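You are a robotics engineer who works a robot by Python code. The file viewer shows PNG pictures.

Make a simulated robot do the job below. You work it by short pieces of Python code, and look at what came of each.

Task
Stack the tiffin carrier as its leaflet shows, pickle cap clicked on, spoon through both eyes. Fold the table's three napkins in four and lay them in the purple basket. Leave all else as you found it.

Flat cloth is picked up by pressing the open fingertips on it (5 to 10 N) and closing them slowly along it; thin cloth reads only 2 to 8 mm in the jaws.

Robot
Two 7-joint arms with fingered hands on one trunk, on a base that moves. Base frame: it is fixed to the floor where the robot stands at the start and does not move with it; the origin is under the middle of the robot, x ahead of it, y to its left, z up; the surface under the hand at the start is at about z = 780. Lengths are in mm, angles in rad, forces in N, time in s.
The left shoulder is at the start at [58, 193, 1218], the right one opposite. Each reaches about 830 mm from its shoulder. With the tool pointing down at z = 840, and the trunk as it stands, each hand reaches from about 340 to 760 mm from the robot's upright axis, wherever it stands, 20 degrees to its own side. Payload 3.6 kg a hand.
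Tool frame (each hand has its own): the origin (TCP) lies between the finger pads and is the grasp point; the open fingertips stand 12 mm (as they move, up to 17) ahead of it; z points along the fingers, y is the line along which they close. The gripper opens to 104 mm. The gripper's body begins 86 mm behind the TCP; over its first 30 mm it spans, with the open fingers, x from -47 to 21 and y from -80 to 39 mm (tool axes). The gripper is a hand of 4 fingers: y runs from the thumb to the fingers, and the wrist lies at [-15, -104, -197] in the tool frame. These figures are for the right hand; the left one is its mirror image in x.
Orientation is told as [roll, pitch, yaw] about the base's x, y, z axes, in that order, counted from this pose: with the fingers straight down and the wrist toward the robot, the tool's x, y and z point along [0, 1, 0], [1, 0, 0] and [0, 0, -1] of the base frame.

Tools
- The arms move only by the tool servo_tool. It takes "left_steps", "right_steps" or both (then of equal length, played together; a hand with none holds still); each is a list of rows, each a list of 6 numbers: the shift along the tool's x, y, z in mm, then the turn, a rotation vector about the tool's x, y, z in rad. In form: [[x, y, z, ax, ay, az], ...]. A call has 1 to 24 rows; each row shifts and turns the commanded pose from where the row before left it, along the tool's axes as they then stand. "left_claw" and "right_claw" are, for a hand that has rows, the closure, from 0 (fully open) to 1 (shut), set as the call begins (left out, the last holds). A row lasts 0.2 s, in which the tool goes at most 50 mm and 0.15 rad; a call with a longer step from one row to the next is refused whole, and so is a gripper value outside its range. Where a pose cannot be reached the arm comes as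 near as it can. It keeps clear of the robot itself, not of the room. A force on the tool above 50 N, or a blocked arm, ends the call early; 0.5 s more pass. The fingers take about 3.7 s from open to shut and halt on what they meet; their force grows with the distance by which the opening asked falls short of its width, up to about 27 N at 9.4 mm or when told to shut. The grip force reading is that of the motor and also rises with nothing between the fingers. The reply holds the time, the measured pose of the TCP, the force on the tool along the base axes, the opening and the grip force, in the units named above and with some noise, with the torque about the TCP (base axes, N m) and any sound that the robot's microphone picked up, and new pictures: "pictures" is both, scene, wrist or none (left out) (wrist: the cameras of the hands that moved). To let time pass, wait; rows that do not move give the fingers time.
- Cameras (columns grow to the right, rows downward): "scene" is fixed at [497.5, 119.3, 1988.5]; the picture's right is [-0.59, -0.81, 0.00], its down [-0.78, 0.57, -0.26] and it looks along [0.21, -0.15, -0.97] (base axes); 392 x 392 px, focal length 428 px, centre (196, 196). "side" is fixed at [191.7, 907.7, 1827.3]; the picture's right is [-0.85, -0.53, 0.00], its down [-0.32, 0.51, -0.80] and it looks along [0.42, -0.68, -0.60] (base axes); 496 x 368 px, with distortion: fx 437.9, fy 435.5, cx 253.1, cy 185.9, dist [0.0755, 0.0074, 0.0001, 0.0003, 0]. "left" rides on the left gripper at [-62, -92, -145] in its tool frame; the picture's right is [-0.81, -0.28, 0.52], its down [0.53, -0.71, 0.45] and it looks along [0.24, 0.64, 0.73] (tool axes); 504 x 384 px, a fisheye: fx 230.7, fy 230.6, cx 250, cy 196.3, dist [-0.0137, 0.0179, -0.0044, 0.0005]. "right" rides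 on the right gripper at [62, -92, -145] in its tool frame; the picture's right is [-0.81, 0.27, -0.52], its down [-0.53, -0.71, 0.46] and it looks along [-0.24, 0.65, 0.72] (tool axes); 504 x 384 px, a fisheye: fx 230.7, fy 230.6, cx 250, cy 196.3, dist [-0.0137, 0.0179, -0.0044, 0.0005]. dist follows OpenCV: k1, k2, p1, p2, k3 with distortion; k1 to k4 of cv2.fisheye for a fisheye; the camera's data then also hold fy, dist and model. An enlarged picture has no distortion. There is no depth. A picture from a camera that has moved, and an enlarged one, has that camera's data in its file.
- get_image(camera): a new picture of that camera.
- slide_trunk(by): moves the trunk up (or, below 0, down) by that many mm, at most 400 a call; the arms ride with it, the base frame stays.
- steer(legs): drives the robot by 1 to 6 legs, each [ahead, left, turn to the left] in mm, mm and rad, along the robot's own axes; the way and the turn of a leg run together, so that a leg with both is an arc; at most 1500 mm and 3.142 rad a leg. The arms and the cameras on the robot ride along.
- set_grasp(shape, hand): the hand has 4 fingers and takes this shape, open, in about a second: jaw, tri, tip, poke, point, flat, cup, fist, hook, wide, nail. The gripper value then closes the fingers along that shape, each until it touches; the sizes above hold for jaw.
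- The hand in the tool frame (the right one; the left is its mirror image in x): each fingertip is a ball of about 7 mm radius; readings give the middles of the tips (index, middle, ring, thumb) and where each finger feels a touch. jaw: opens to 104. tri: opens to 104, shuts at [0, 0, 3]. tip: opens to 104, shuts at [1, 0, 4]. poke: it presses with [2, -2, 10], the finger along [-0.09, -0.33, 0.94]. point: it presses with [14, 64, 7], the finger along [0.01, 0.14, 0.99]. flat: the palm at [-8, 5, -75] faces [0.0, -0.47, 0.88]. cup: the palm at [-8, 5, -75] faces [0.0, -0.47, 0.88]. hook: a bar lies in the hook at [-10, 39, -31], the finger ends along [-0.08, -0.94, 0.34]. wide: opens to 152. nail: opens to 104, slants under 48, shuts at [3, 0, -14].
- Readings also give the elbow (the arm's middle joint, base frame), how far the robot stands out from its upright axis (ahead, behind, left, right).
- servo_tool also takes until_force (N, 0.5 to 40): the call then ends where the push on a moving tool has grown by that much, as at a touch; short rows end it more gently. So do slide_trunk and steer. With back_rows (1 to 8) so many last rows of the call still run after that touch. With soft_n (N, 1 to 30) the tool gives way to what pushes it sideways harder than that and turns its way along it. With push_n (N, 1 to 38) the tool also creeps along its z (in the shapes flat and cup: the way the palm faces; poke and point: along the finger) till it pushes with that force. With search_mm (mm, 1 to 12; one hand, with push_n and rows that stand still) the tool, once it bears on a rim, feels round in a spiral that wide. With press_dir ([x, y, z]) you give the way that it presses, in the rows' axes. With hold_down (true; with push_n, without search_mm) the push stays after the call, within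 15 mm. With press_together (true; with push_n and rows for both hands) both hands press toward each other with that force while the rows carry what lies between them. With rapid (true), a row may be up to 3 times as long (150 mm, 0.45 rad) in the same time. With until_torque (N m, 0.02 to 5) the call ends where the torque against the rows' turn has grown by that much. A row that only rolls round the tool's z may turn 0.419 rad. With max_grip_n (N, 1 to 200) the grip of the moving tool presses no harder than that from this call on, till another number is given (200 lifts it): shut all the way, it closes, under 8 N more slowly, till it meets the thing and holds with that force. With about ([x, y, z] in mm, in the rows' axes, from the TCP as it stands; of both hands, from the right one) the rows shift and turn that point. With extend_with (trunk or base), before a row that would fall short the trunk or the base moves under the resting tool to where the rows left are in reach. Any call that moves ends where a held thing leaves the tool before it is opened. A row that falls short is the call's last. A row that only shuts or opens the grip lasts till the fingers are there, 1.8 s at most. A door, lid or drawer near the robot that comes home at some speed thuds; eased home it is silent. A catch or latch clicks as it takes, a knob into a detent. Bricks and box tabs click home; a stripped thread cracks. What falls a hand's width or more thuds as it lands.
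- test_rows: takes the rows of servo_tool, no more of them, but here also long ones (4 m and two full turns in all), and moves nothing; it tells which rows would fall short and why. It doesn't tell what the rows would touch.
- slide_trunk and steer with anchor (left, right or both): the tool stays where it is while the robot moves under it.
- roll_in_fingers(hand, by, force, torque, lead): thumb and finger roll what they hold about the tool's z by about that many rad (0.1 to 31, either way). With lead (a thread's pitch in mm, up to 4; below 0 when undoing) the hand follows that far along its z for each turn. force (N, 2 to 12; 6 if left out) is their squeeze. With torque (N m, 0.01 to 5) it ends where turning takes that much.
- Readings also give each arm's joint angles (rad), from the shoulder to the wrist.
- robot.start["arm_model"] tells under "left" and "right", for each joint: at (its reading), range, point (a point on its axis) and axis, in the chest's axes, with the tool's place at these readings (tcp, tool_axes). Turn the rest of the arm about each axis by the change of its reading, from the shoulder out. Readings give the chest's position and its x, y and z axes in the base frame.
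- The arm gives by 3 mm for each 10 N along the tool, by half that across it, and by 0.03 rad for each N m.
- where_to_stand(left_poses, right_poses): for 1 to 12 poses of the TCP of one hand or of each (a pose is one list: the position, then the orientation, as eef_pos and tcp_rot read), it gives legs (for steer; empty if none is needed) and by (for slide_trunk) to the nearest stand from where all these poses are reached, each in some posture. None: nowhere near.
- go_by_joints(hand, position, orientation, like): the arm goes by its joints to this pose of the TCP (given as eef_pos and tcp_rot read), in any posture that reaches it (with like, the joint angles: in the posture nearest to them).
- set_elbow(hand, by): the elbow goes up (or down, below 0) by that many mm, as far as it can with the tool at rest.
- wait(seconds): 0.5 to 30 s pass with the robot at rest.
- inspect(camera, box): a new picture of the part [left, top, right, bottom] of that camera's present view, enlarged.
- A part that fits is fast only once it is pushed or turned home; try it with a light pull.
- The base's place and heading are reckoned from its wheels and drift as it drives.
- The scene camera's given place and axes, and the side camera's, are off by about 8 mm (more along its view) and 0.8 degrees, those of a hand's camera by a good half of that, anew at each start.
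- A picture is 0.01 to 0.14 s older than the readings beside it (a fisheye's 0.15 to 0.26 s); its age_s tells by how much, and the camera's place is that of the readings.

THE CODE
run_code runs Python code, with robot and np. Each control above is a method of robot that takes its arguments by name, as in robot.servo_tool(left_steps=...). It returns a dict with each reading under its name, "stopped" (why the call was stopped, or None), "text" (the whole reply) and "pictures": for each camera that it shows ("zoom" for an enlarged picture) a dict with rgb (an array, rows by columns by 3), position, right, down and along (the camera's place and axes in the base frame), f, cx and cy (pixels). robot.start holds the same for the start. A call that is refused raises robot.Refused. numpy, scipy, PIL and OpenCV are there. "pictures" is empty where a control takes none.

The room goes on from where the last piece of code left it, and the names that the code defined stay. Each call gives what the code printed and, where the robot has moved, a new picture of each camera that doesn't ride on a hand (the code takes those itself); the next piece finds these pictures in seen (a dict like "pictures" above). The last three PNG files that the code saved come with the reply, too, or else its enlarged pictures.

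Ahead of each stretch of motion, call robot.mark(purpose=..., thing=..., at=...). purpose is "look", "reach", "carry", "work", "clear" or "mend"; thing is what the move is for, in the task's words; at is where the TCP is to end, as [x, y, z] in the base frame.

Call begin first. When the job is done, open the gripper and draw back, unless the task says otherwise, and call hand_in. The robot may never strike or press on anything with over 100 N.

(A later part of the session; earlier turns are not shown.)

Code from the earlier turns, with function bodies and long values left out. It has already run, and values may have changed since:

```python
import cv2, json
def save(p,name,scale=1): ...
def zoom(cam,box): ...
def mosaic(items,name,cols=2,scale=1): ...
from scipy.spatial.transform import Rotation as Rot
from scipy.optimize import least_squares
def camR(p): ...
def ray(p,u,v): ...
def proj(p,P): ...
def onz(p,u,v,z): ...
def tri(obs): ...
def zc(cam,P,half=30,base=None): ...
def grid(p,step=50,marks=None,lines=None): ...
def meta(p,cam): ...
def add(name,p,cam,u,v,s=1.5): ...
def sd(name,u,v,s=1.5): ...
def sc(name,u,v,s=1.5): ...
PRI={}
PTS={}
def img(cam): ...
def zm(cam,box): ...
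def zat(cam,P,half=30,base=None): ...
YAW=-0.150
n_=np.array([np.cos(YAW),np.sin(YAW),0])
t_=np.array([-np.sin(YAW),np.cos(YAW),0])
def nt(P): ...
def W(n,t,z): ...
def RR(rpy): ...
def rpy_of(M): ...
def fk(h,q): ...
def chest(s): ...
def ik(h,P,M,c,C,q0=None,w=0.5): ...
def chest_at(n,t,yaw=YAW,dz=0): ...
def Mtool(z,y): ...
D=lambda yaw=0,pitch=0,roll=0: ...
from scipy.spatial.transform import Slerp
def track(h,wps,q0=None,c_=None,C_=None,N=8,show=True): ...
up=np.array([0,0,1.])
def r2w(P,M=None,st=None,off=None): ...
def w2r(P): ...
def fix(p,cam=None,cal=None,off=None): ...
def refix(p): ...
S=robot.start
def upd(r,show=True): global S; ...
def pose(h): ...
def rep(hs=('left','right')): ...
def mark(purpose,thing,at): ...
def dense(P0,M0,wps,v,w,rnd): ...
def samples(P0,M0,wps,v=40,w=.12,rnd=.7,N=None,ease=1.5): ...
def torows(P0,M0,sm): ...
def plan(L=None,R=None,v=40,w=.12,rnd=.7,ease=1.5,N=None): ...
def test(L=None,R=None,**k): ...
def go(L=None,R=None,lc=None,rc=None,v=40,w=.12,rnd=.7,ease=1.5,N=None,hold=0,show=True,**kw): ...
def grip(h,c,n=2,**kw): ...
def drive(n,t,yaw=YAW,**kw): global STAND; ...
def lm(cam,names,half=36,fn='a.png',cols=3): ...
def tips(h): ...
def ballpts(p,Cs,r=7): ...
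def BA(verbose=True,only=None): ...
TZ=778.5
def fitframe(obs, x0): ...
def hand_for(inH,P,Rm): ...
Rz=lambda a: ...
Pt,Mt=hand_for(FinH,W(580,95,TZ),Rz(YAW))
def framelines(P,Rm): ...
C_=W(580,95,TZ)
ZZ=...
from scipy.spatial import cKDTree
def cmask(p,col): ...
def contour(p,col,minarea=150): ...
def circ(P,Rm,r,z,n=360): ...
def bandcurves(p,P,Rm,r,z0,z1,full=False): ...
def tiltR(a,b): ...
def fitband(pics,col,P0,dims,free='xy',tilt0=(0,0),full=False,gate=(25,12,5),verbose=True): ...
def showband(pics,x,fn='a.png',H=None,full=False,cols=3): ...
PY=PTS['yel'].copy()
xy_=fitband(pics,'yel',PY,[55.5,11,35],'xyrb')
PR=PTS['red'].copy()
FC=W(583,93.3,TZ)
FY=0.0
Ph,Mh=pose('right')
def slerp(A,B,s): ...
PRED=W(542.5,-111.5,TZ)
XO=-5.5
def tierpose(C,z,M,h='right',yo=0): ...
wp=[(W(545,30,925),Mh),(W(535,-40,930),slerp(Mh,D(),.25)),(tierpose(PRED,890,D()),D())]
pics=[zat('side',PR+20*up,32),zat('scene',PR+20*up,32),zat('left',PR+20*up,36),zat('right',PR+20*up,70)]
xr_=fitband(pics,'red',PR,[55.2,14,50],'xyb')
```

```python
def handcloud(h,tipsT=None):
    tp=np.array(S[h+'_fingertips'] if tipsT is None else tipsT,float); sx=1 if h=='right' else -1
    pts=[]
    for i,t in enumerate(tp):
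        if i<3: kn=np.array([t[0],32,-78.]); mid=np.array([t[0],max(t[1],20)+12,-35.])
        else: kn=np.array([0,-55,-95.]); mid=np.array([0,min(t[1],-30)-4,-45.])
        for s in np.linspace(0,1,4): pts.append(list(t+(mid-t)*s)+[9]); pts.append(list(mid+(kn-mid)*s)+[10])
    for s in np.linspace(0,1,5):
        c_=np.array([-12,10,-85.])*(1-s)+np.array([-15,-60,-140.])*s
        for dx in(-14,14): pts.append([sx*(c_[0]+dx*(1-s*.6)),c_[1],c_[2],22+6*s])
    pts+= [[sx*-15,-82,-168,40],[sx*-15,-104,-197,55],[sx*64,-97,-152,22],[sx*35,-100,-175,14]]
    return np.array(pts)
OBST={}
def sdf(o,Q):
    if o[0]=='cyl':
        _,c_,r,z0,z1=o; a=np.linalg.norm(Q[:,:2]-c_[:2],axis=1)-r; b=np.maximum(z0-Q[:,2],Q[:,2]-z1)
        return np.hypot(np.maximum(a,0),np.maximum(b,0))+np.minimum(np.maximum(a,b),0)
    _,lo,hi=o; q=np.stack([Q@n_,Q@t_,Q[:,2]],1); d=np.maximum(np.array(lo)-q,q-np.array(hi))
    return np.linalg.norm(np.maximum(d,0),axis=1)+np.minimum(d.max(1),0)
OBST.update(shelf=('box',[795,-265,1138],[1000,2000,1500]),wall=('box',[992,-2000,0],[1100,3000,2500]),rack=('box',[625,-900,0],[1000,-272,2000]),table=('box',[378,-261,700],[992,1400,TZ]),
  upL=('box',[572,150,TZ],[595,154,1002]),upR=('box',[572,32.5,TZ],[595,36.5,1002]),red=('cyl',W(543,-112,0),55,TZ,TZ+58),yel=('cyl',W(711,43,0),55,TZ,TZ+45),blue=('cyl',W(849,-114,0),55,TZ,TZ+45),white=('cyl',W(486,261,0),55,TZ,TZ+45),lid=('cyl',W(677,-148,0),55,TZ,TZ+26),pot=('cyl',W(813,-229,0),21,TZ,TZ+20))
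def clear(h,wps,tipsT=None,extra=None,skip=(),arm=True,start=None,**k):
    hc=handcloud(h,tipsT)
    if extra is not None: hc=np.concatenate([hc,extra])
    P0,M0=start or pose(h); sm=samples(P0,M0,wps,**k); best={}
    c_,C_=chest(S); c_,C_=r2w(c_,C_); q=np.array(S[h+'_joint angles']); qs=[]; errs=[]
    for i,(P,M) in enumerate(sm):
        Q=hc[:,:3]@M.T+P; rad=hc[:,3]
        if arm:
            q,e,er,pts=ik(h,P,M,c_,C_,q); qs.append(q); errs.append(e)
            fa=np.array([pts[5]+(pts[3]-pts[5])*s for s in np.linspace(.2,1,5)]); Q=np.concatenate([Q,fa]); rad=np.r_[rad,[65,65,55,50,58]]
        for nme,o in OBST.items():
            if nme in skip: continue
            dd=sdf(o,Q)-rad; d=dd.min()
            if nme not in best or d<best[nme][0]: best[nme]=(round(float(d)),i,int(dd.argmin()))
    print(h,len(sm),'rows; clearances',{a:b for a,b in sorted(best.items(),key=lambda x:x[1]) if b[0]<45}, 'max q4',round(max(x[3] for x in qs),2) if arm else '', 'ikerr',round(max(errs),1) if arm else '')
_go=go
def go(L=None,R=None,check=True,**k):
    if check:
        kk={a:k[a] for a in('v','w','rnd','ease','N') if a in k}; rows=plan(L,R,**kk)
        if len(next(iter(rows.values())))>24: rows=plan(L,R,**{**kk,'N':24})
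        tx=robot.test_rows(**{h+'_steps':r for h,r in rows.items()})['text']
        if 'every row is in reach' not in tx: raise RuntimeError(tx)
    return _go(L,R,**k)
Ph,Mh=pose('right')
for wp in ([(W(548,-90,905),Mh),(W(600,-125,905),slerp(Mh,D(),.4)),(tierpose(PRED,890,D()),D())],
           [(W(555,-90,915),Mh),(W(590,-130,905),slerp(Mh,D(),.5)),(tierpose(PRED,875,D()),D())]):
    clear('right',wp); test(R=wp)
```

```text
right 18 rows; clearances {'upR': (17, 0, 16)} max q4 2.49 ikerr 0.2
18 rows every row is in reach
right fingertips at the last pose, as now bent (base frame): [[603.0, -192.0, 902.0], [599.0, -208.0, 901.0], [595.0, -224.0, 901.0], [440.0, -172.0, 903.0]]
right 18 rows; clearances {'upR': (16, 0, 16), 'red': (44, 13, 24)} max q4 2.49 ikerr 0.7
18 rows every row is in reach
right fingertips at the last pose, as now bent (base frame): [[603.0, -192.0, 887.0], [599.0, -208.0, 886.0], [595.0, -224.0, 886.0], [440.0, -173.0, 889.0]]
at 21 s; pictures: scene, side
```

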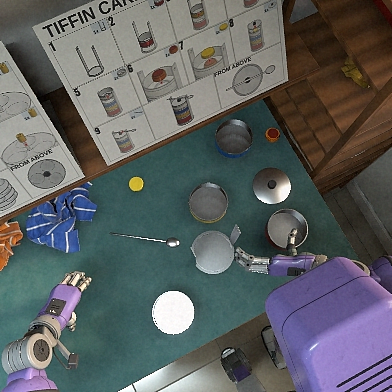

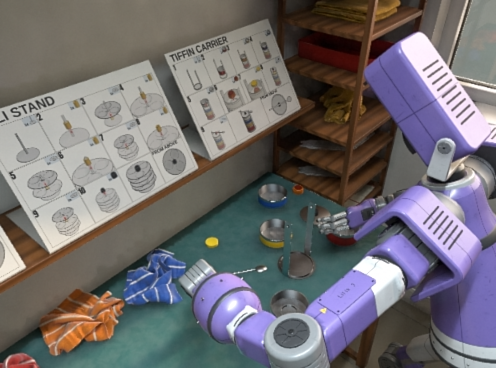

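```python
PRED=W(543,-112.5,TZ)
wp=[(W(555,-90,915),Mh),(W(590,-130,905),slerp(Mh,D(),.5)),(tierpose(PRED,880,D()),D()),(tierpose(PRED,850,D()),D())]
mark('reach','red tin',tierpose(PRED,TZ+38,D()))
go(R=wp,rc=0.08,hold=1); print(S['right_fingertips'])
pics=[zat('side',PR+20*up,32),zat('scene',PR+20*up,32),zat('left',PR+20*up,36),zat('right',PR+20*up,70)]
xr_=fitband(pics,'red',PRED,[55.2,14,50],'xyb'); showband(pics,xr_,'b.png',58,cols=2)
```

```text
right nt [ 542.5 -106.4  849. ] rpy [0.002, 0.003, 0.006] F [ 0.  -0.3  0.1] T [0.04, 0.01, 0.02] open 139.5 g 0.0 q [0.28, 0.53, -0.3, 2.4, 0.14, -1.49, 0.58] el [ 216.2 -272.8  943. ]
t 25.4 stopped: None [("right joints allow a turn about the tool's z of", [1.396, -4.363])]
[[6.1, 77.2, -9.4], [-11.0, 75.9, -7.8], [-26.7, 78.2, -12.0], [0.3, -77.8, -8.9]]
red [ 541.5 -113.1  778.5] tilt(n,t of axis) [0. 0.] dims [55.2 13.8 50.3] [('side', 268, 0.72), ('scene', 243, 0.66), ('left', 180, 1.71), ('right', 369, 0.44)]
at 25 s; pictures: scene, side, b.png
```

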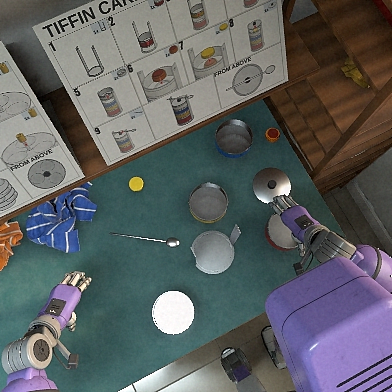

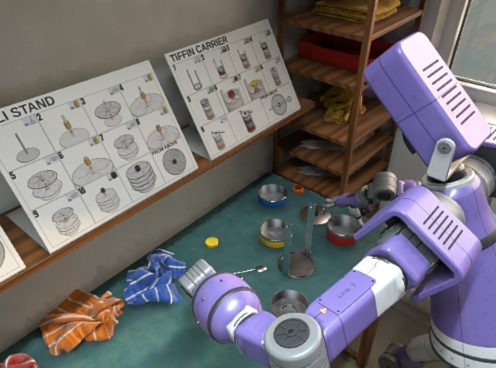

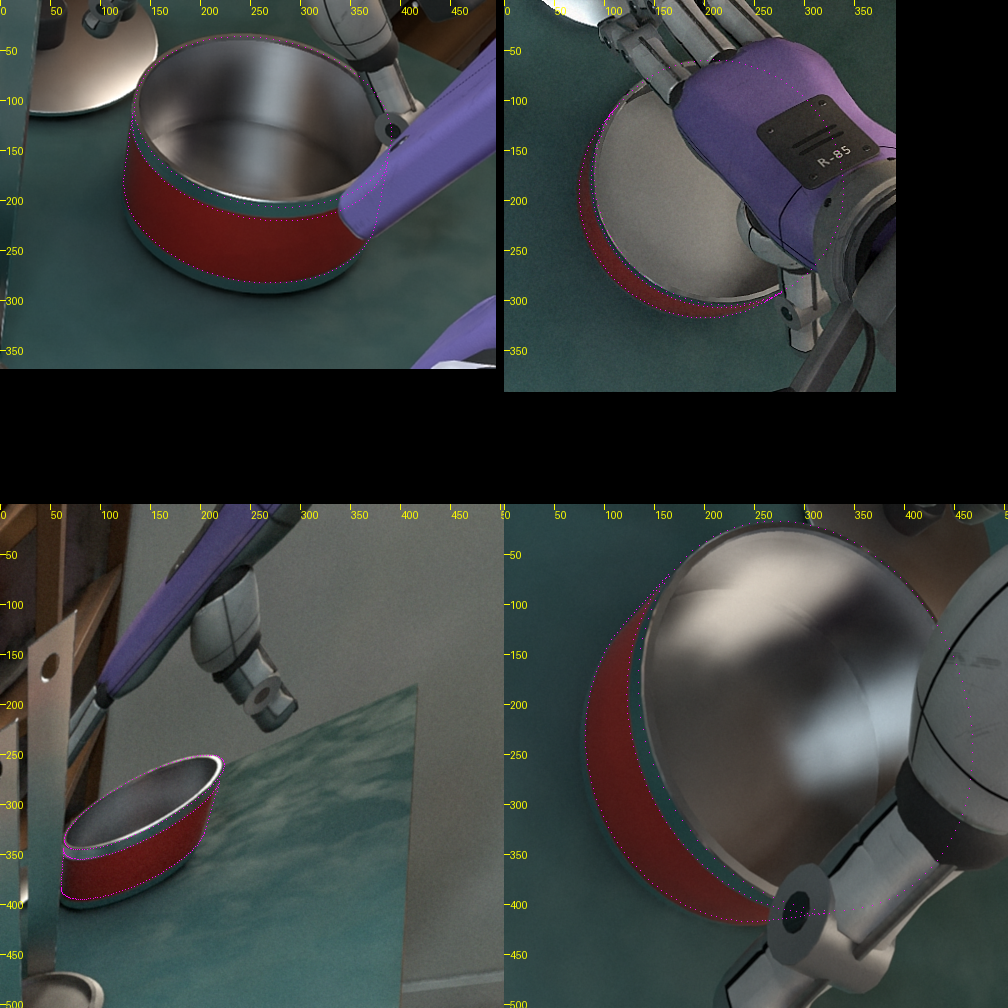

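```python
PRED=W(542,-113,TZ)
go(R=[(tierpose(PRED,TZ+38,D()),D())],v=20)
grip('right',0.45,1,max_grip_n=18); print(S.get('right_touch'))
mark('carry','red tin',tierpose(FC,TZ+40,D()))
wp=[(tierpose(PRED,TZ+38+25,D()),D())]
go(R=wp,v=15,hold=2)
def tierpics(C,hs=('side','scene','left','right'),own='right'):
    hf={'side':32,'scene':32,'left':40,'right':40}; hf[own]=85
    return [zat(c,C+25*up,hf[c]) for c in hs]
pics=tierpics(PRED+25*up)
xr_=fitband(pics,'red',PRED+25*up,[55.2,13.8,50.3],'xyzt'); showband(pics,xr_,'b.png',58,cols=2)
Ph,Mh=pose('right'); print('in hand',Mh.T@(xr_[:3]-Ph))
```

```text
right nt [ 542.4 -107.3  817.4] rpy [0.002, 0.002, -0.003] F [ 0.  -0.2  0.1] T [0.03, 0.01, 0.01] open 139.5 g 0.0 q [0.23, 0.54, -0.32, 2.32, 0.1, -1.38, 0.6] el [ 203.  -272.7  943. ]
t 26.5 stopped: None [("right joints allow a turn about the tool's z of", [1.571, -4.363])]
right nt [ 542.8 -107.5  820. ] rpy [0.004, 0.0, -0.001] F [ 1.8 -0.5  6.5] T [0.06, -0.01, 0.04] open 111.0 g 12.4 q [0.24, 0.54, -0.32, 2.33, 0.1, -1.38, 0.6] el [ 204.2 -273.6  944. ]
t 28.0 stopped: None [('left_mean force', [-0.03, 0.15, -0.22]), ('right_mean force', [1.47, -0.39, 3.78]), ('right_touch', [[6.8, 48.3, -19.0], [-10.1, 49.5, 4.1], None, [-0.8, -58.2, -16.9]]), ("right joints allow a turn about the tool's z of", [1.571, -4.363])]
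[[6.7, 62.2, 0.5], [-10.7, 56.3, 4.4], [-27.0, 55.6, 0.0], [-0.8, -65.5, -2.7]]
[[6.8, 48.3, -19.0], [-10.1, 49.5, 4.1], None, [-0.8, -58.2, -16.9]]
right nt [ 541.3 -107.2  838.5] rpy [0.002, 0.002, -0.003] F [ 0.  -0.1 -1. ] T [0.01, 0.01, 0.0] open 106.8 g 17.8 q [0.26, 0.54, -0.31, 2.38, 0.12, -1.45, 0.6] el [ 210.4 -274.6  944. ]
t 29.3 stopped: None [('left_mean force', [-0.07, 0.19, -0.18]), ('right_mean force', [-0.02, -0.15, -1.07]), ('right_touch', [[6.0, 52.2, -9.0], [-11.1, 52.2, 2.5], [-24.8, 50.0, -0.1], [1.0, -55.4, -12.5]]), ("right joints allow a turn about the tool's z of", [1.396, -4.363])]
red [ 532.9 -113.1  789.6] tilt(n,t of axis) [ 5.5 -0.8] dims [55.2 13.8 50.3] [('side', 252, 0.3), ('scene', 230, 0.66), ('left', 185, 0.78), ('right', 269, 0.53)]
in hand [-6.  -8.2 48.9]
at 29 s; pictures: scene, side, b.png
```

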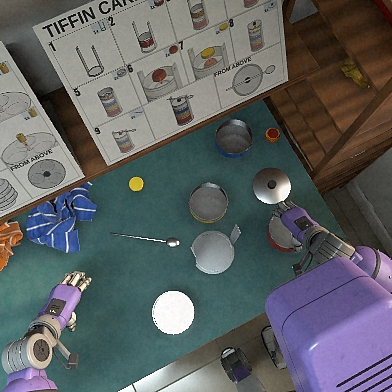

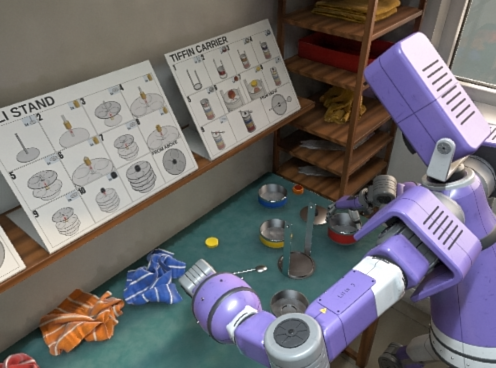

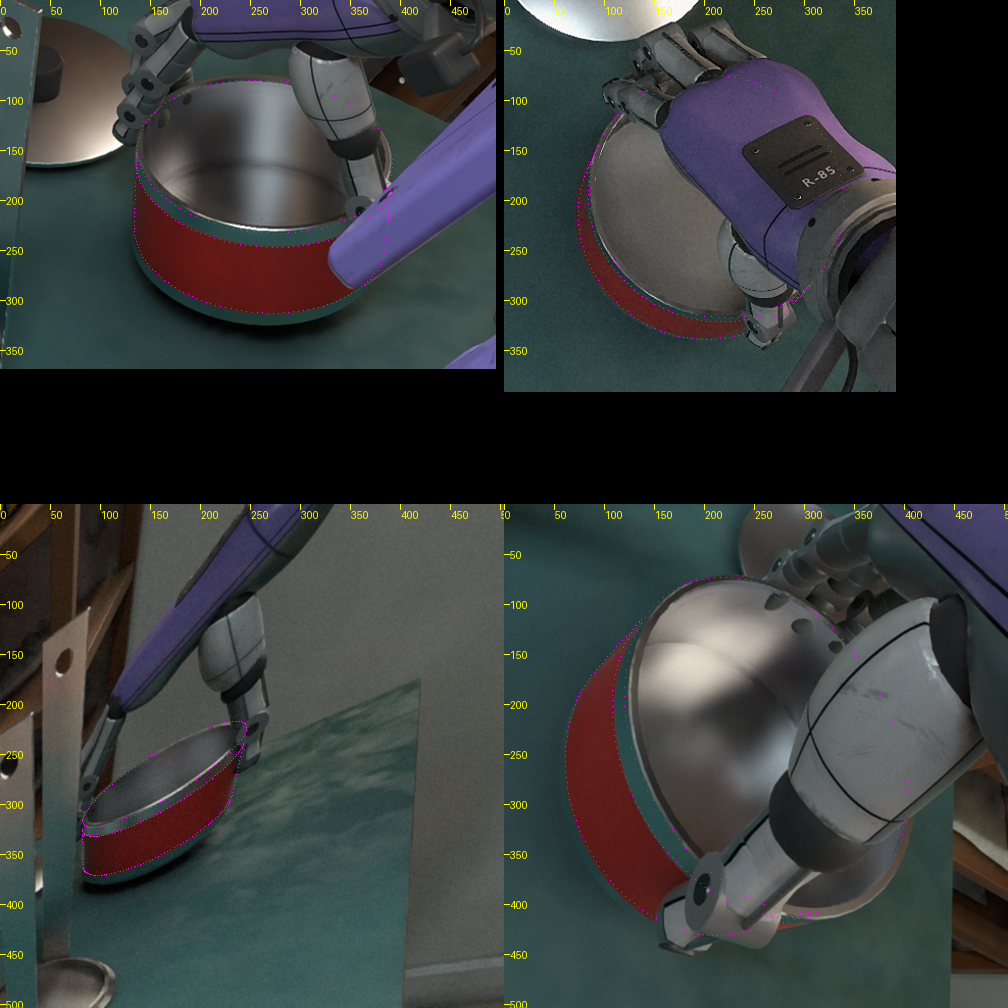

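```python
def inhand(x,h='right'):
    Ph,Mh=pose(h); return (Mh.T@(x[:3]-Ph), Mh.T@tiltR(x[3],x[4])[:,2])
def level_pose(ih,C,z,Mref):
    # hand pose that puts the held thing's base centre at C,z with its axis upright; yaw as Mref
    a=Mref@ih[1]; ax=np.cross(a,up); s=np.linalg.norm(ax); M=(Rot.from_rotvec(ax/s*np.arcsin(s)).as_matrix() if s>1e-9 else np.eye(3))@Mref
    return np.array([C[0],C[1],z])-M@ih[0],M
def tiercloud(ih,H,r=55):
    a=np.cross(ih[1],[0,1,0]); a/=np.linalg.norm(a); b=np.cross(ih[1],a); th=np.linspace(0,2*np.pi,72,endpoint=False)[:,None]
    q=np.concatenate([ih[0]+r*(np.cos(th)*a+np.sin(th)*b)+ih[1]*z for z in(0,H)]); return np.c_[q,np.zeros(len(q))]
IH=inhand(xr_); print(IH[0],IH[1].round(3).tolist())
zc_=TZ+20
lp=lambda n,t,z,yaw=0: level_pose(IH,W(n,t,0),z,D(yaw))
wp=[lp(515,-40,zc_),lp(490,15,zc_),lp(490,75,zc_),lp(505,93.3,zc_),lp(530,93.3,zc_)]
del OBST['red']
clear('right',wp,extra=tiercloud(IH,58),v=30); test(R=wp,v=30)
clear('right',wp+[lp(583,93.3,zc_)],v=30)
```

```text
[-6.  -8.2 48.9] [-0.012, 0.093, -0.996]
right 10 rows; clearances {'upR': (4, 5, 1), 'table': (8, 0, 98), 'upL': (16, 9, 111), 'lid': (38, 0, 8)} max q4 2.44 ikerr 0.0
10 rows every row is in reach
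right fingertips at the last pose, as now bent (base frame): [[602.0, 16.0, 849.0], [599.0, -2.0, 848.0], [594.0, -17.0, 852.0], [484.0, 30.0, 840.0]]
right 12 rows; clearances {'upR': (3, 5, 1), 'upL': (25, 10, 33), 'yel': (27, 11, 16), 'lid': (38, 0, 8)} max q4 2.44 ikerr 0.0
at 29 s; pictures: scene, side
```

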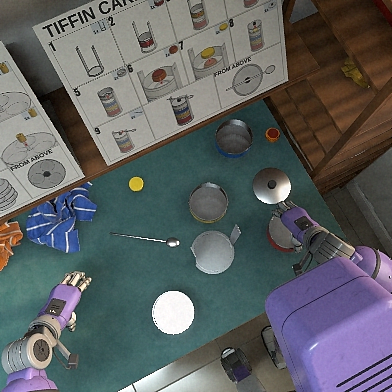

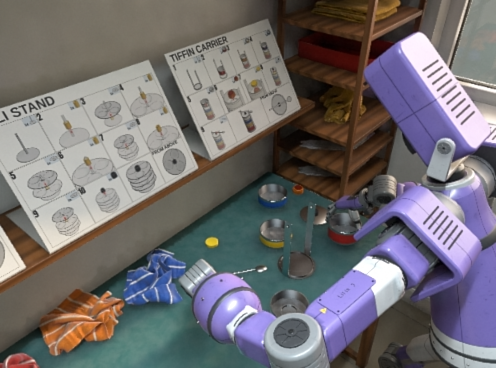

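```python
wp=[lp(505,-45,zc_),lp(478,10,zc_),lp(478,75,zc_),lp(500,93.3,zc_),lp(540,93.3,zc_)]
clear('right',wp,extra=tiercloud(IH,58),v=30)
go(R=wp,v=30,hold=1)
Ph,Mh=pose('right'); C_=Ph+Mh@IH[0]
pics=tierpics(C_)
xr_=fitband(pics,'red',C_,[55.2,13.8,50.3],'xyzt')
mosaic([grid(p,lines=[bandcurves(p,xr_[:3],tiltR(*xr_[3:5]),*xr_[5:8])[::4],circ(xr_[:3],tiltR(*xr_[3:5]),55,58,120)]+framelines(FC,Rz(YAW+FY))) for p in pics],'b.png',2)
print('in hand',inhand(xr_), S.get('right_touch'))
```

```text
right 11 rows; clearances {'table': (8, 0, 98), 'upL': (10, 10, 112), 'upR': (10, 10, 160), 'lid': (39, 0, 8)} max q4 2.47 ikerr 0.0
right nt [543.4 100.6 847. ] rpy [-0.016, -0.094, 0.004] F [ 0.  -0.3 -1.1] T [0.04, 0.01, 0.03] open 104.0 g 17.8 q [0.43, 0.02, -0.84, 2.13, -0.51, -1.6, 0.68] el [ 251.6 -105.6  905. ]
t 31.9 stopped: None [('right_touch', [[5.5, 50.3, -8.5], [-9.7, 49.8, 3.5], [-24.3, 48.0, 0.5], [0.3, -56.5, -11.1]]), ("right joints allow a turn about the tool's z of", [0.349, -4.712])]
red [538.3  94.8 796.9] tilt(n,t of axis) [-0.2 -2.2] dims [55.2 13.8 50.3] [('side', 283, 0.6), ('scene', 141, 0.93), ('left', 308, 0.25), ('right', 277, 0.23)]
in hand (array([-5. , -9.8, 49.4]), array([-0.1,  0.1, -1. ])) [[5.5, 50.3, -8.5], [-9.7, 49.8, 3.5], [-24.3, 48.0, 0.5], [0.3, -56.5, -11.1]]
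at 32 s; pictures: scene, side, b.png
```

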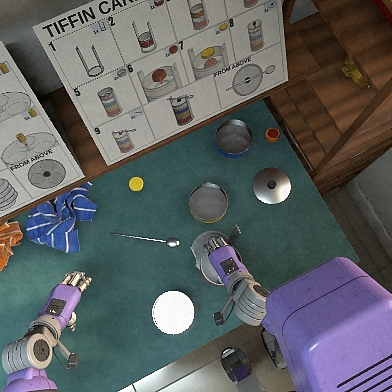

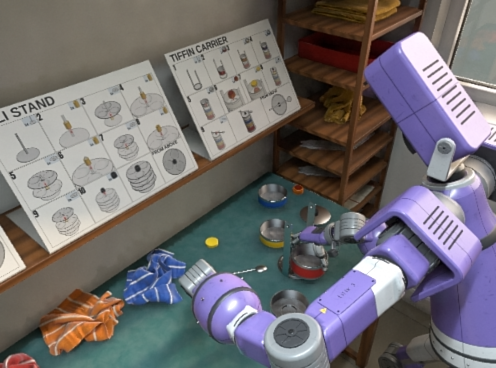

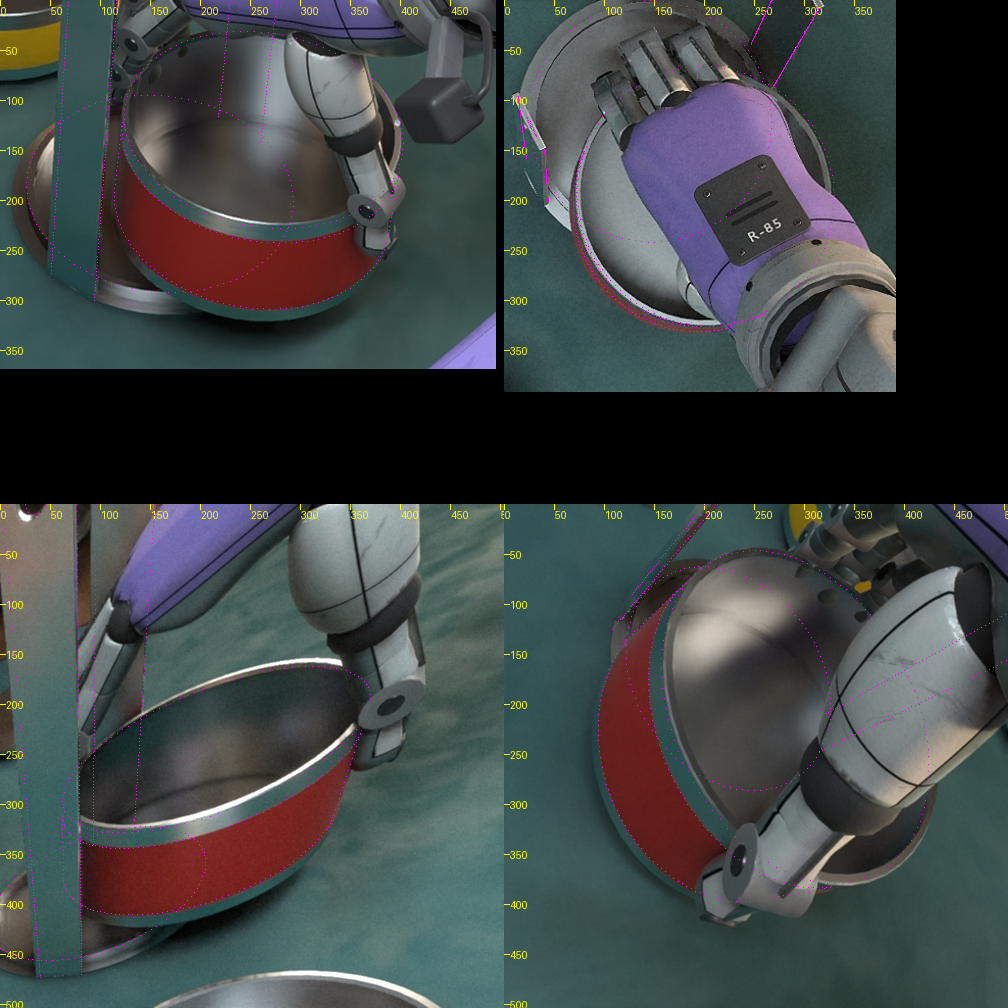

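```python
IH=inhand(xr_)
r=go(R=[lp(555,93.3,TZ+19),lp(583,93.3,TZ+18)],v=5,until_force=2.5,ease=.5)
def check(col,dims,H,own='right',fn='b.png',hs=('side','scene','left','right'),free='xyzt'):
    Ph,Mh=pose(own); C_=Ph+Mh@IH[0]; pics=tierpics(C_,hs,own)
    x=fitband(pics,col,C_,dims,free,gate=(15,8,4))
    mosaic([grid(p,lines=[bandcurves(p,x[:3],tiltR(*x[3:5]),*x[5:8])[::4],circ(x[:3],tiltR(*x[3:5]),55,H,120)]+framelines(FC,Rz(YAW+FY))) for p in pics],fn,2)
    print('in hand',inhand(x,own)[0], S.get(own+'_touch')); return x
xr_=check('red',[55.2,13.8,50.3],58)
```

```text
right nt [589.2 100.  845.9] rpy [-0.054, -0.093, 0.001] F [ 0.  -0.2 -1. ] T [0.04, 0.02, 0.01] open 104.5 g 17.6 q [0.57, 0.0, -0.81, 2.0, -0.44, -1.6, 0.69] el [ 295.4 -101.   912. ]
t 34.4 stopped: None [('right_touch', [[5.4, 50.9, -8.2], [-10.0, 50.1, 4.7], [-24.9, 48.0, 0.7], [-0.2, -56.8, -11.3]]), ("right joints allow a turn about the tool's z of", [0.698, -4.363])]
red [582.9  93.5 797.3] tilt(n,t of axis) [ 1.  -0.1] dims [55.2 13.8 50.3] [('side', 240, 0.3), ('scene', 0, None), ('left', 233, 0.43), ('right', 221, 0.34)]
in hand [ -3.9 -10.8  48.1] [[5.4, 50.9, -8.2], [-10.0, 50.1, 4.7], [-24.9, 48.0, 0.7], [-0.2, -56.8, -11.3]]
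at 34 s; pictures: scene, side, b.png
```

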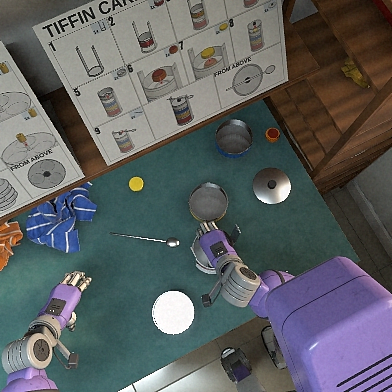

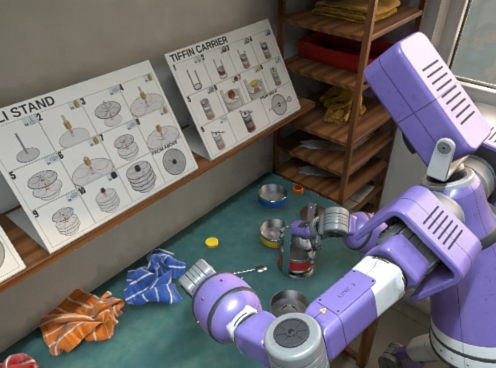

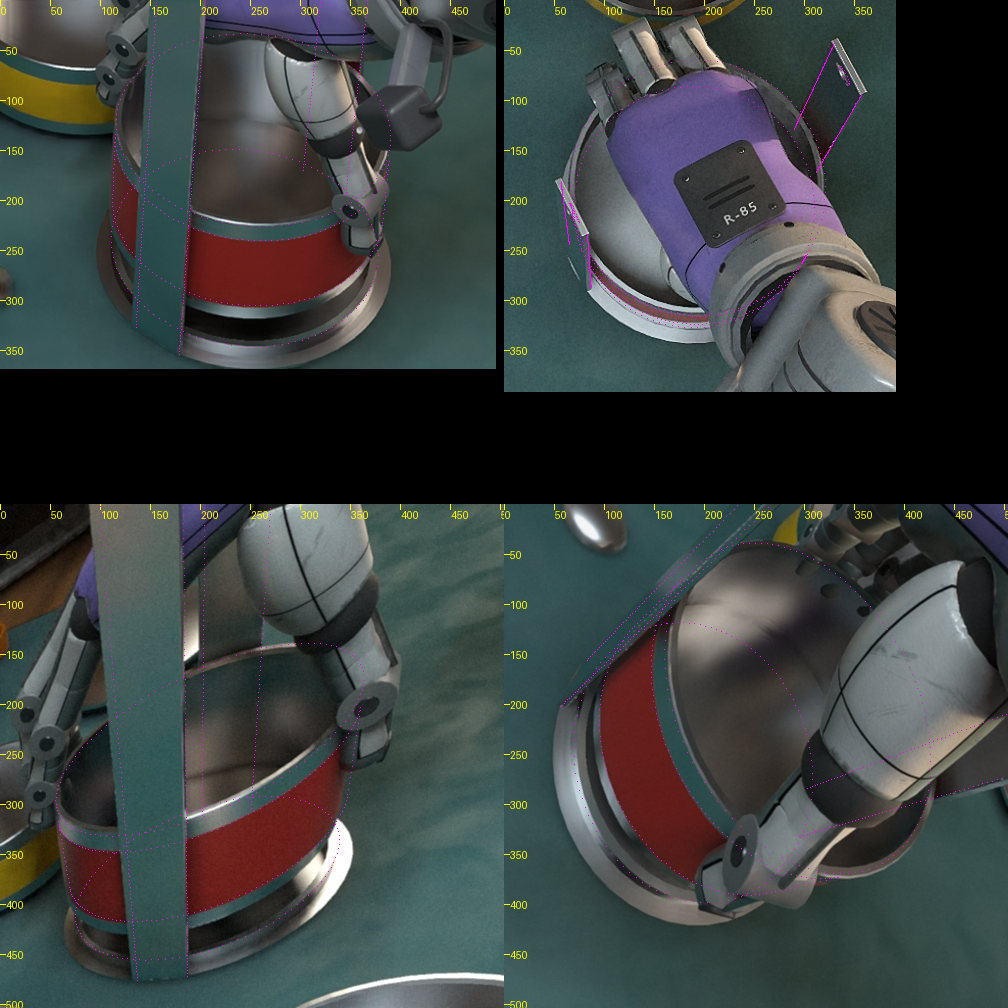

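```python
IH=inhand(xr_)
r=go(R=[lp(582.5,93.3,TZ+12),lp(582.5,93.3,TZ-2)],v=3,until_force=4,ease=.5)
xr_=check('red',[55.2,13.8,50.3],58)
```

```text
right nt [588.1 100.1 831.9] rpy [-0.061, -0.107, 0.001] F [ 0.3 -0.3  0.7] T [0.05, 0.08, 0.01] open 104.8 g 17.9 q [0.6, 0.05, -0.86, 1.97, -0.43, -1.58, 0.77] el [ 300.8 -116.4  912. ]
t 36.5 stopped: stopped in row 8 (right hand): the force on the tool changed by as much as was asked; the commanded pose now lies on the row's line, as far along as the tool got [('right_touch', [[6.2, 49.3, -7.3], [-9.7, 50.1, 4.2], [-25.2, 48.6, 1.5], [-1.0, -56.8, -11.1]]), ("right joints allow a turn about the tool's z of", [0.873, -4.538]), ('stopped in row 8 (right hand)', "the force on the tool changed by as much as was asked; the commanded pose now lies on the row's line, as far along as the tool got")]
red [582.2  92.8 782.7] tilt(n,t of axis) [0.7 0.5] dims [55.2 13.8 50.3] [('side', 237, 0.29), ('scene', 0, None), ('left', 235, 0.55), ('right', 221, 0.37)]
in hand [ -4.3 -11.1  48.6] [[6.2, 49.3, -7.3], [-9.7, 50.1, 4.2], [-25.2, 48.6, 1.5], [-1.0, -56.8, -11.1]]
at 36 s; pictures: scene, side, b.png
```

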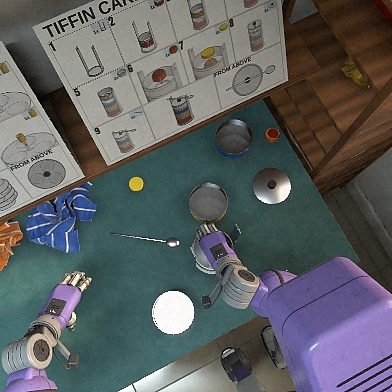

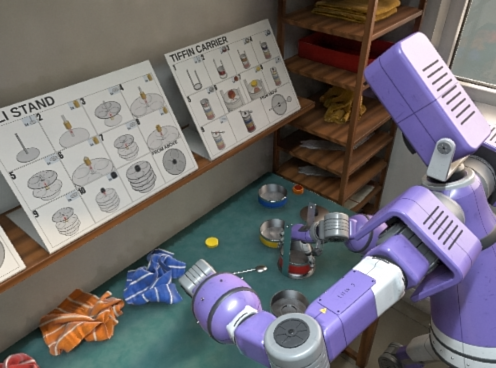

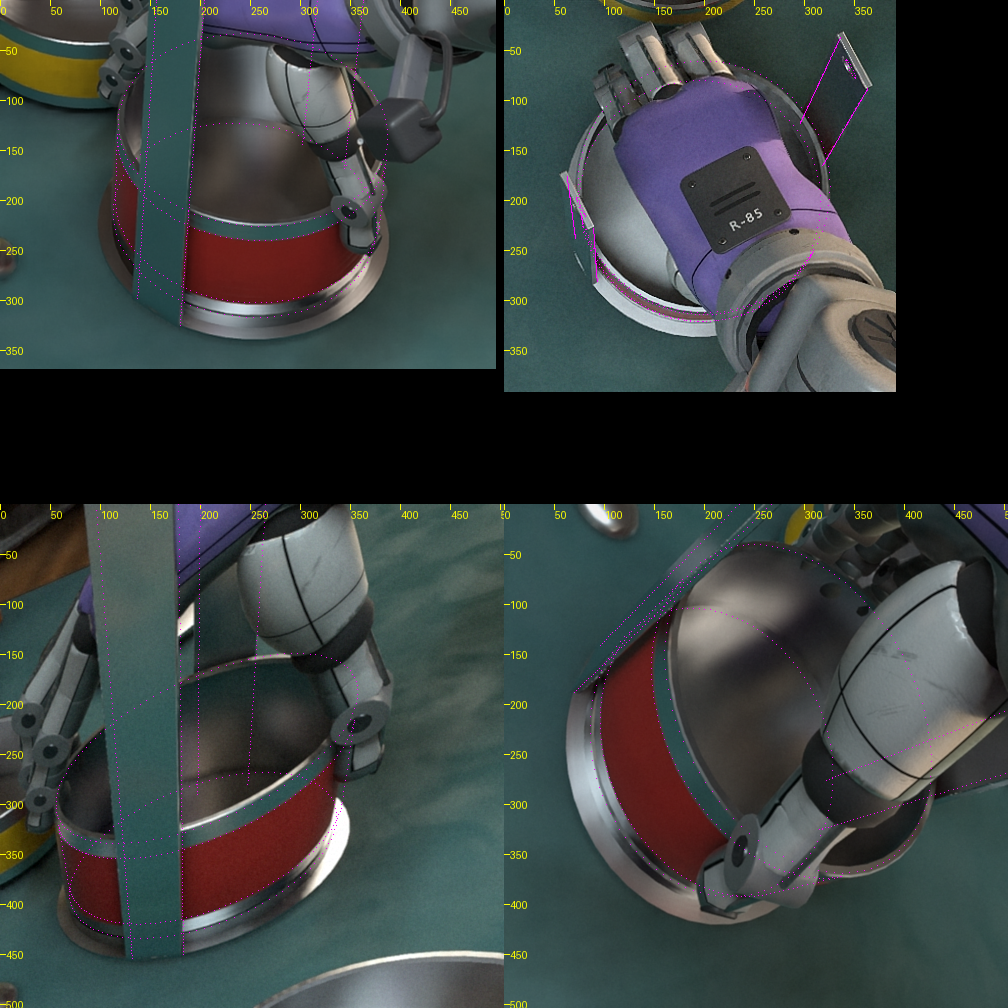

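```python
mark('clear','red tin',pose('right')[0]+30*up)
grip('right',0.15,1,max_grip_n=200)
OBST['stack']=('cyl',FC.copy(),55,TZ,TZ+62)
Ph,Mh=pose('right'); PYEL=W(710.5,43,TZ); MY=D(1.05)
A=[(Ph+30*up,Mh),(W(585,99,1025),D(0,-.15)),(W(680,55,1025),D(.9,-.1)),(tierpose(PYEL,900,MY),MY),(tierpose(PYEL,845,MY),MY)]
B=[(Ph+30*up,Mh),(W(478,95,865),D()),(W(475,10,865),D()),(W(540,-70,865),D(.3)),(W(680,-50,865),MY),(tierpose(PYEL,860,MY),MY),(tierpose(PYEL,845,MY),MY)]
for wp in (A,B): clear('right',wp); test(R=wp)
C2=[(tierpose(PYEL,815,MY),MY),(tierpose(PYEL,1050,MY),D(.8)),(W(583,99,1052),D(0,-.09)),(W(583,99,900),D(0,-.09))]
test(R=A[:3]+C2)
```

```text
right nt [588.  100.  831.7] rpy [-0.061, -0.108, 0.001] F [ 0.1 -0.1  0.1] T [0.01, 0.01, 0.01] open 128.5 g 0.0 q [0.59, 0.05, -0.86, 1.97, -0.43, -1.57, 0.77] el [ 300.8 -116.4  912. ]
t 38.0 stopped: None [('left_mean force', [-0.09, 0.06, 0.06]), ('right_mean force', [0.12, -0.25, 0.24]), ("right joints allow a turn about the tool's z of", [0.873, -4.538])]
[[6.4, 71.5, -5.1], [-10.2, 70.6, -2.8], [-27.4, 71.5, -7.4], [0.5, -72.0, -6.4]]
right 19 rows; clearances {'stack': (4, 0, 24), 'upR': (12, 9, 24), 'yel': (20, 18, 8), 'upL': (21, 0, 33)} max q4 2.27 ikerr 0.0
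19 rows every row is in reach
right fingertips at the last pose, as now bent (base frame): [[746.0, -2.0, 850.0], [759.0, -13.0, 848.0], [772.0, -22.0, 852.0], [661.0, -117.0, 850.0]]
right 19 rows; clearances {'upR': (2, 5, 1), 'stack': (4, 0, 24), 'yel': (20, 18, 8), 'upL': (21, 0, 33), 'rack': (40, 14, 46)} max q4 2.49 ikerr 4.5
19 rows every row is in reach
right fingertips at the last pose, as now bent (base frame): [[746.0, -2.0, 850.0], [759.0, -12.0, 848.0], [772.0, -22.0, 852.0], [661.0, -117.0, 850.0]]
36 rows every row is in reach
right fingertips at the last pose, as now bent (base frame): [[663.0, 5.0, 911.0], [661.0, -12.0, 909.0], [659.0, -27.0, 913.0], [522.0, 21.0, 899.0]]
at 38 s; pictures: scene, side
```

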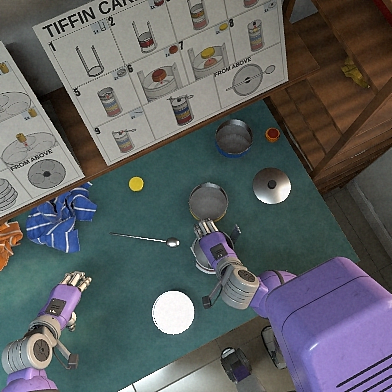

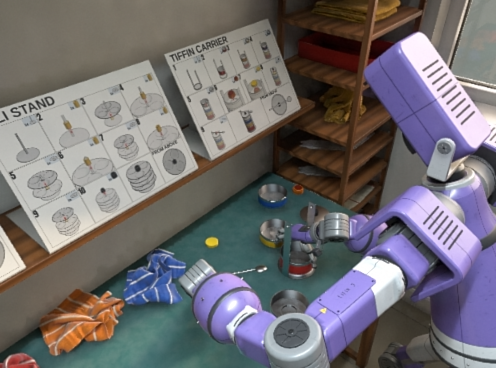

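```python
A=[(Ph+40*up,Mh),(W(585,99,1040),D(0,-.15)),(W(690,50,1040),D(.9,-.1)),(tierpose(PYEL,900,MY),MY),(tierpose(PYEL,845,MY),MY)]
clear('right',A)
mark('reach','yellow tin',tierpose(PYEL,TZ+37,MY))
go(R=A,rc=0.12,hold=1)
pics=[zat('side',PYEL+20*up,32),zat('scene',PYEL+20*up,32),zat('left',PYEL+20*up,36),zat('right',PYEL+20*up,75)]
xy_=fitband(pics,'yel',PYEL,[55.2,13.8,37],'xyb'); showband(pics,xy_,'a.png',45,cols=2)
pics=[zat('side',FC+30*up,32),zat('scene',FC+30*up,32),zat('left',FC+30*up,40)]
x=fitband(pics,'red',FC+4*up,[55.2,13.8,50.3],'xyzt')
mosaic([grid(p,lines=[circ(x[:3],tiltR(*x[3:5]),55,58,120)]+framelines(FC,Rz(YAW+FY))) for p in pics],'b.png',3)
```

```text
right 20 rows; clearances {'stack': (4, 0, 24), 'upR': (18, 19, 44), 'yel': (20, 19, 8), 'upL': (21, 0, 33)} max q4 2.27 ikerr 1.4
right nt [704.9  45.7 844.2] rpy [0.003, -0.005, 1.053] F [ 0.2 -0.2  0. ] T [0.02, 0.02, 0.02] open 134.0 g 0.0 q [1.0, 0.23, -0.52, 1.49, 0.81, -1.33, -0.52] el [ 415.6 -179.9  974. ]
t 42.4 stopped: None [("right joints allow a turn about the tool's z of", [2.269, -1.222])]
yel [709.1  41.2 778.5] tilt(n,t of axis) [0. 0.] dims [55.2 12.4 34.6] [('side', 205, 0.61), ('scene', 204, 0.74), ('left', 252, 0.94), ('right', 316, 0.37)]
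red [584.   91.8 778.9] tilt(n,t of axis) [ 0.4 -0.8] dims [55.2 13.8 50.3] [('side', 299, 0.35), ('scene', 0, None), ('left', 289, 0.42)]
at 42 s; pictures: scene, side, a.png, b.png
```

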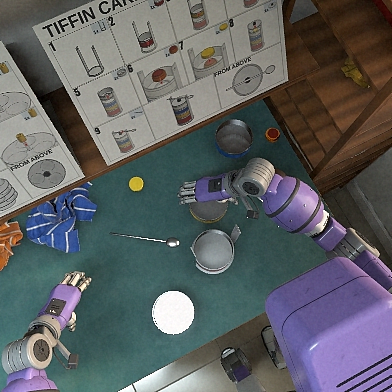

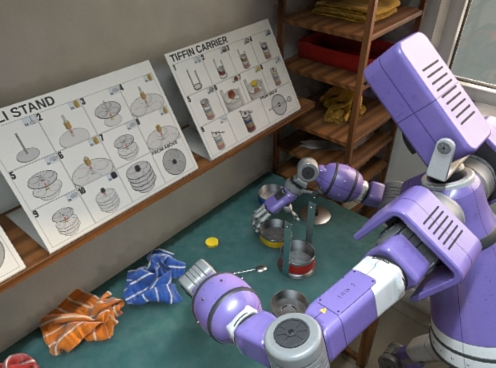

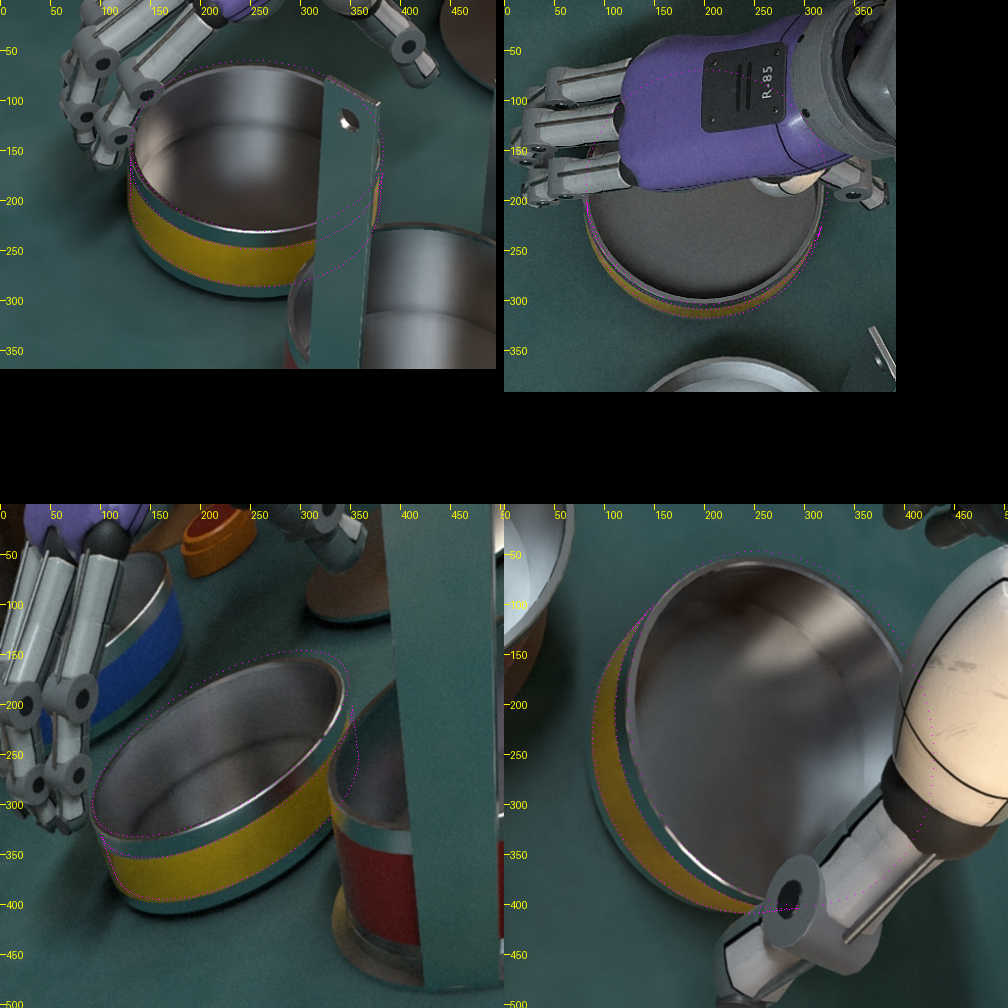

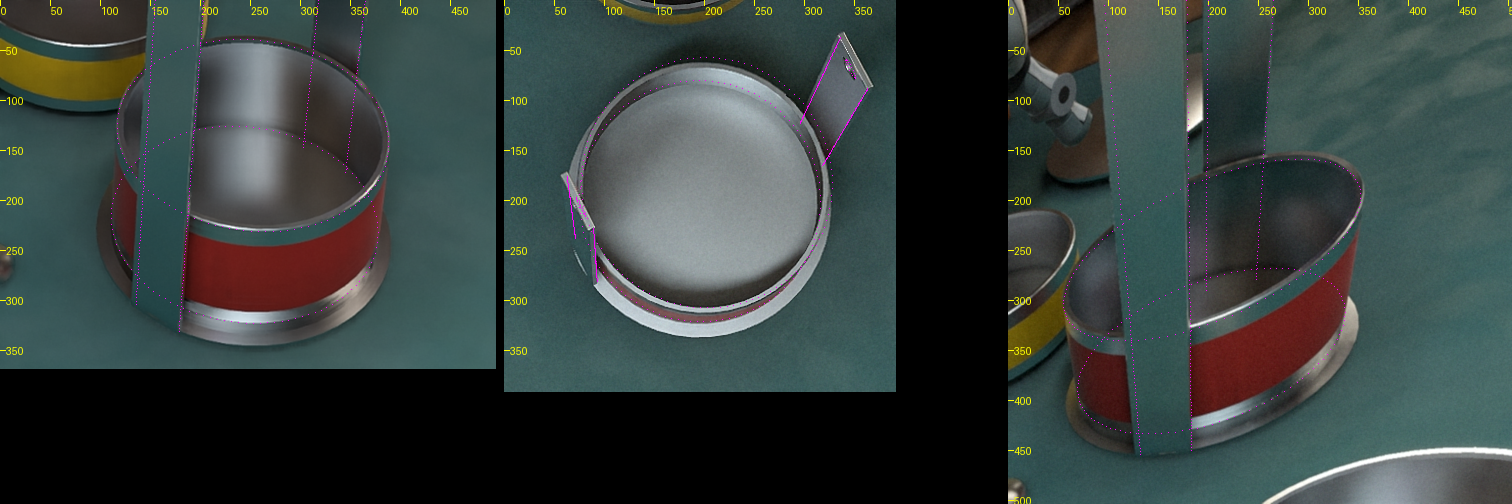

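```python
PYEL=W(709.5,42,TZ)
go(R=[(tierpose(PYEL,TZ+35.5,MY),MY)],v=20)
grip('right',0.45,2,max_grip_n=18); print(S.get('right_touch'))
mark('carry','yellow tin',tierpose(FC,870,D()))
go(R=[(tierpose(PYEL,TZ+35.5+60,MY),MY)],v=25,hold=1)
DY=[55.2,12.6,35]
IH=(np.array([XO,0,37.]),np.array([0,0,-1.]))
xy_=check('yel',DY,43.5)
```

```text
right nt [704.6  44.3 814.4] rpy [0.003, 0.003, 1.053] F [ 0.1 -0.4  0.1] T [0.04, 0.0, 0.01] open 134.0 g 0.0 q [0.97, 0.22, -0.53, 1.43, 0.8, -1.26, -0.57] el [ 410.  -176.7  969. ]
t 43.5 stopped: None [("right joints allow a turn about the tool's z of", [2.094, -1.047])]
right nt [704.8  44.6 816.4] rpy [0.003, -0.002, 1.053] F [ 0.2 -1.1  4.6] T [-0.06, 0.19, 0.07] open 107.0 g 18.2 q [0.97, 0.22, -0.53, 1.43, 0.8, -1.26, -0.57] el [ 410.  -176.7  969. ]
t 45.2 stopped: None [('left_mean force', [-0.1, 0.0, -0.08]), ('right_mean force', [0.12, -0.23, 0.89]), ('right_touch', [[5.8, 52.1, -7.9], [-11.3, 52.6, 4.2], [-26.4, 49.4, 0.0], [0.7, -54.1, -7.4]]), ("right joints allow a turn about the tool's z of", [2.094, -1.047])]
[[5.4, 58.9, 3.0], [-10.8, 56.5, 3.8], [-28.3, 54.8, -0.8], [0.7, -61.9, 0.3]]
[[5.8, 52.1, -7.9], [-11.3, 52.6, 4.2], [-26.4, 49.4, 0.0], [0.7, -54.1, -7.4]]
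right nt [704.6  44.9 872.6] rpy [-0.005, 0.004, 1.044] F [ 0.  -0.1 -1.1] T [0.02, 0.02, 0.0] open 98.0 g 17.8 q [1.03, 0.24, -0.52, 1.56, 0.8, -1.4, -0.46] el [ 422.9 -181.8  981. ]
t 46.4 stopped: None [('right_touch', [[6.2, 53.2, -7.1], [-11.0, 53.5, 4.0], [-27.1, 50.9, 0.2], [-0.3, -54.0, -4.7]]), ("right joints allow a turn about the tool's z of", [2.443, -1.396])]
yel [711.4  40.9 832.7] tilt(n,t of axis) [-2.7  0.9] dims [55.2 12.6 35. ] [('side', 177, 0.99), ('scene', 210, 0.36), ('left', 216, 0.52), ('right', 239, 0.13)]
in hand [-7.7  0.2 39.9] [[6.2, 53.2, -7.1], [-11.0, 53.5, 4.0], [-27.1, 50.9, 0.2], [-0.3, -54.0, -4.7]]
at 46 s; pictures: scene, side, b.png
```

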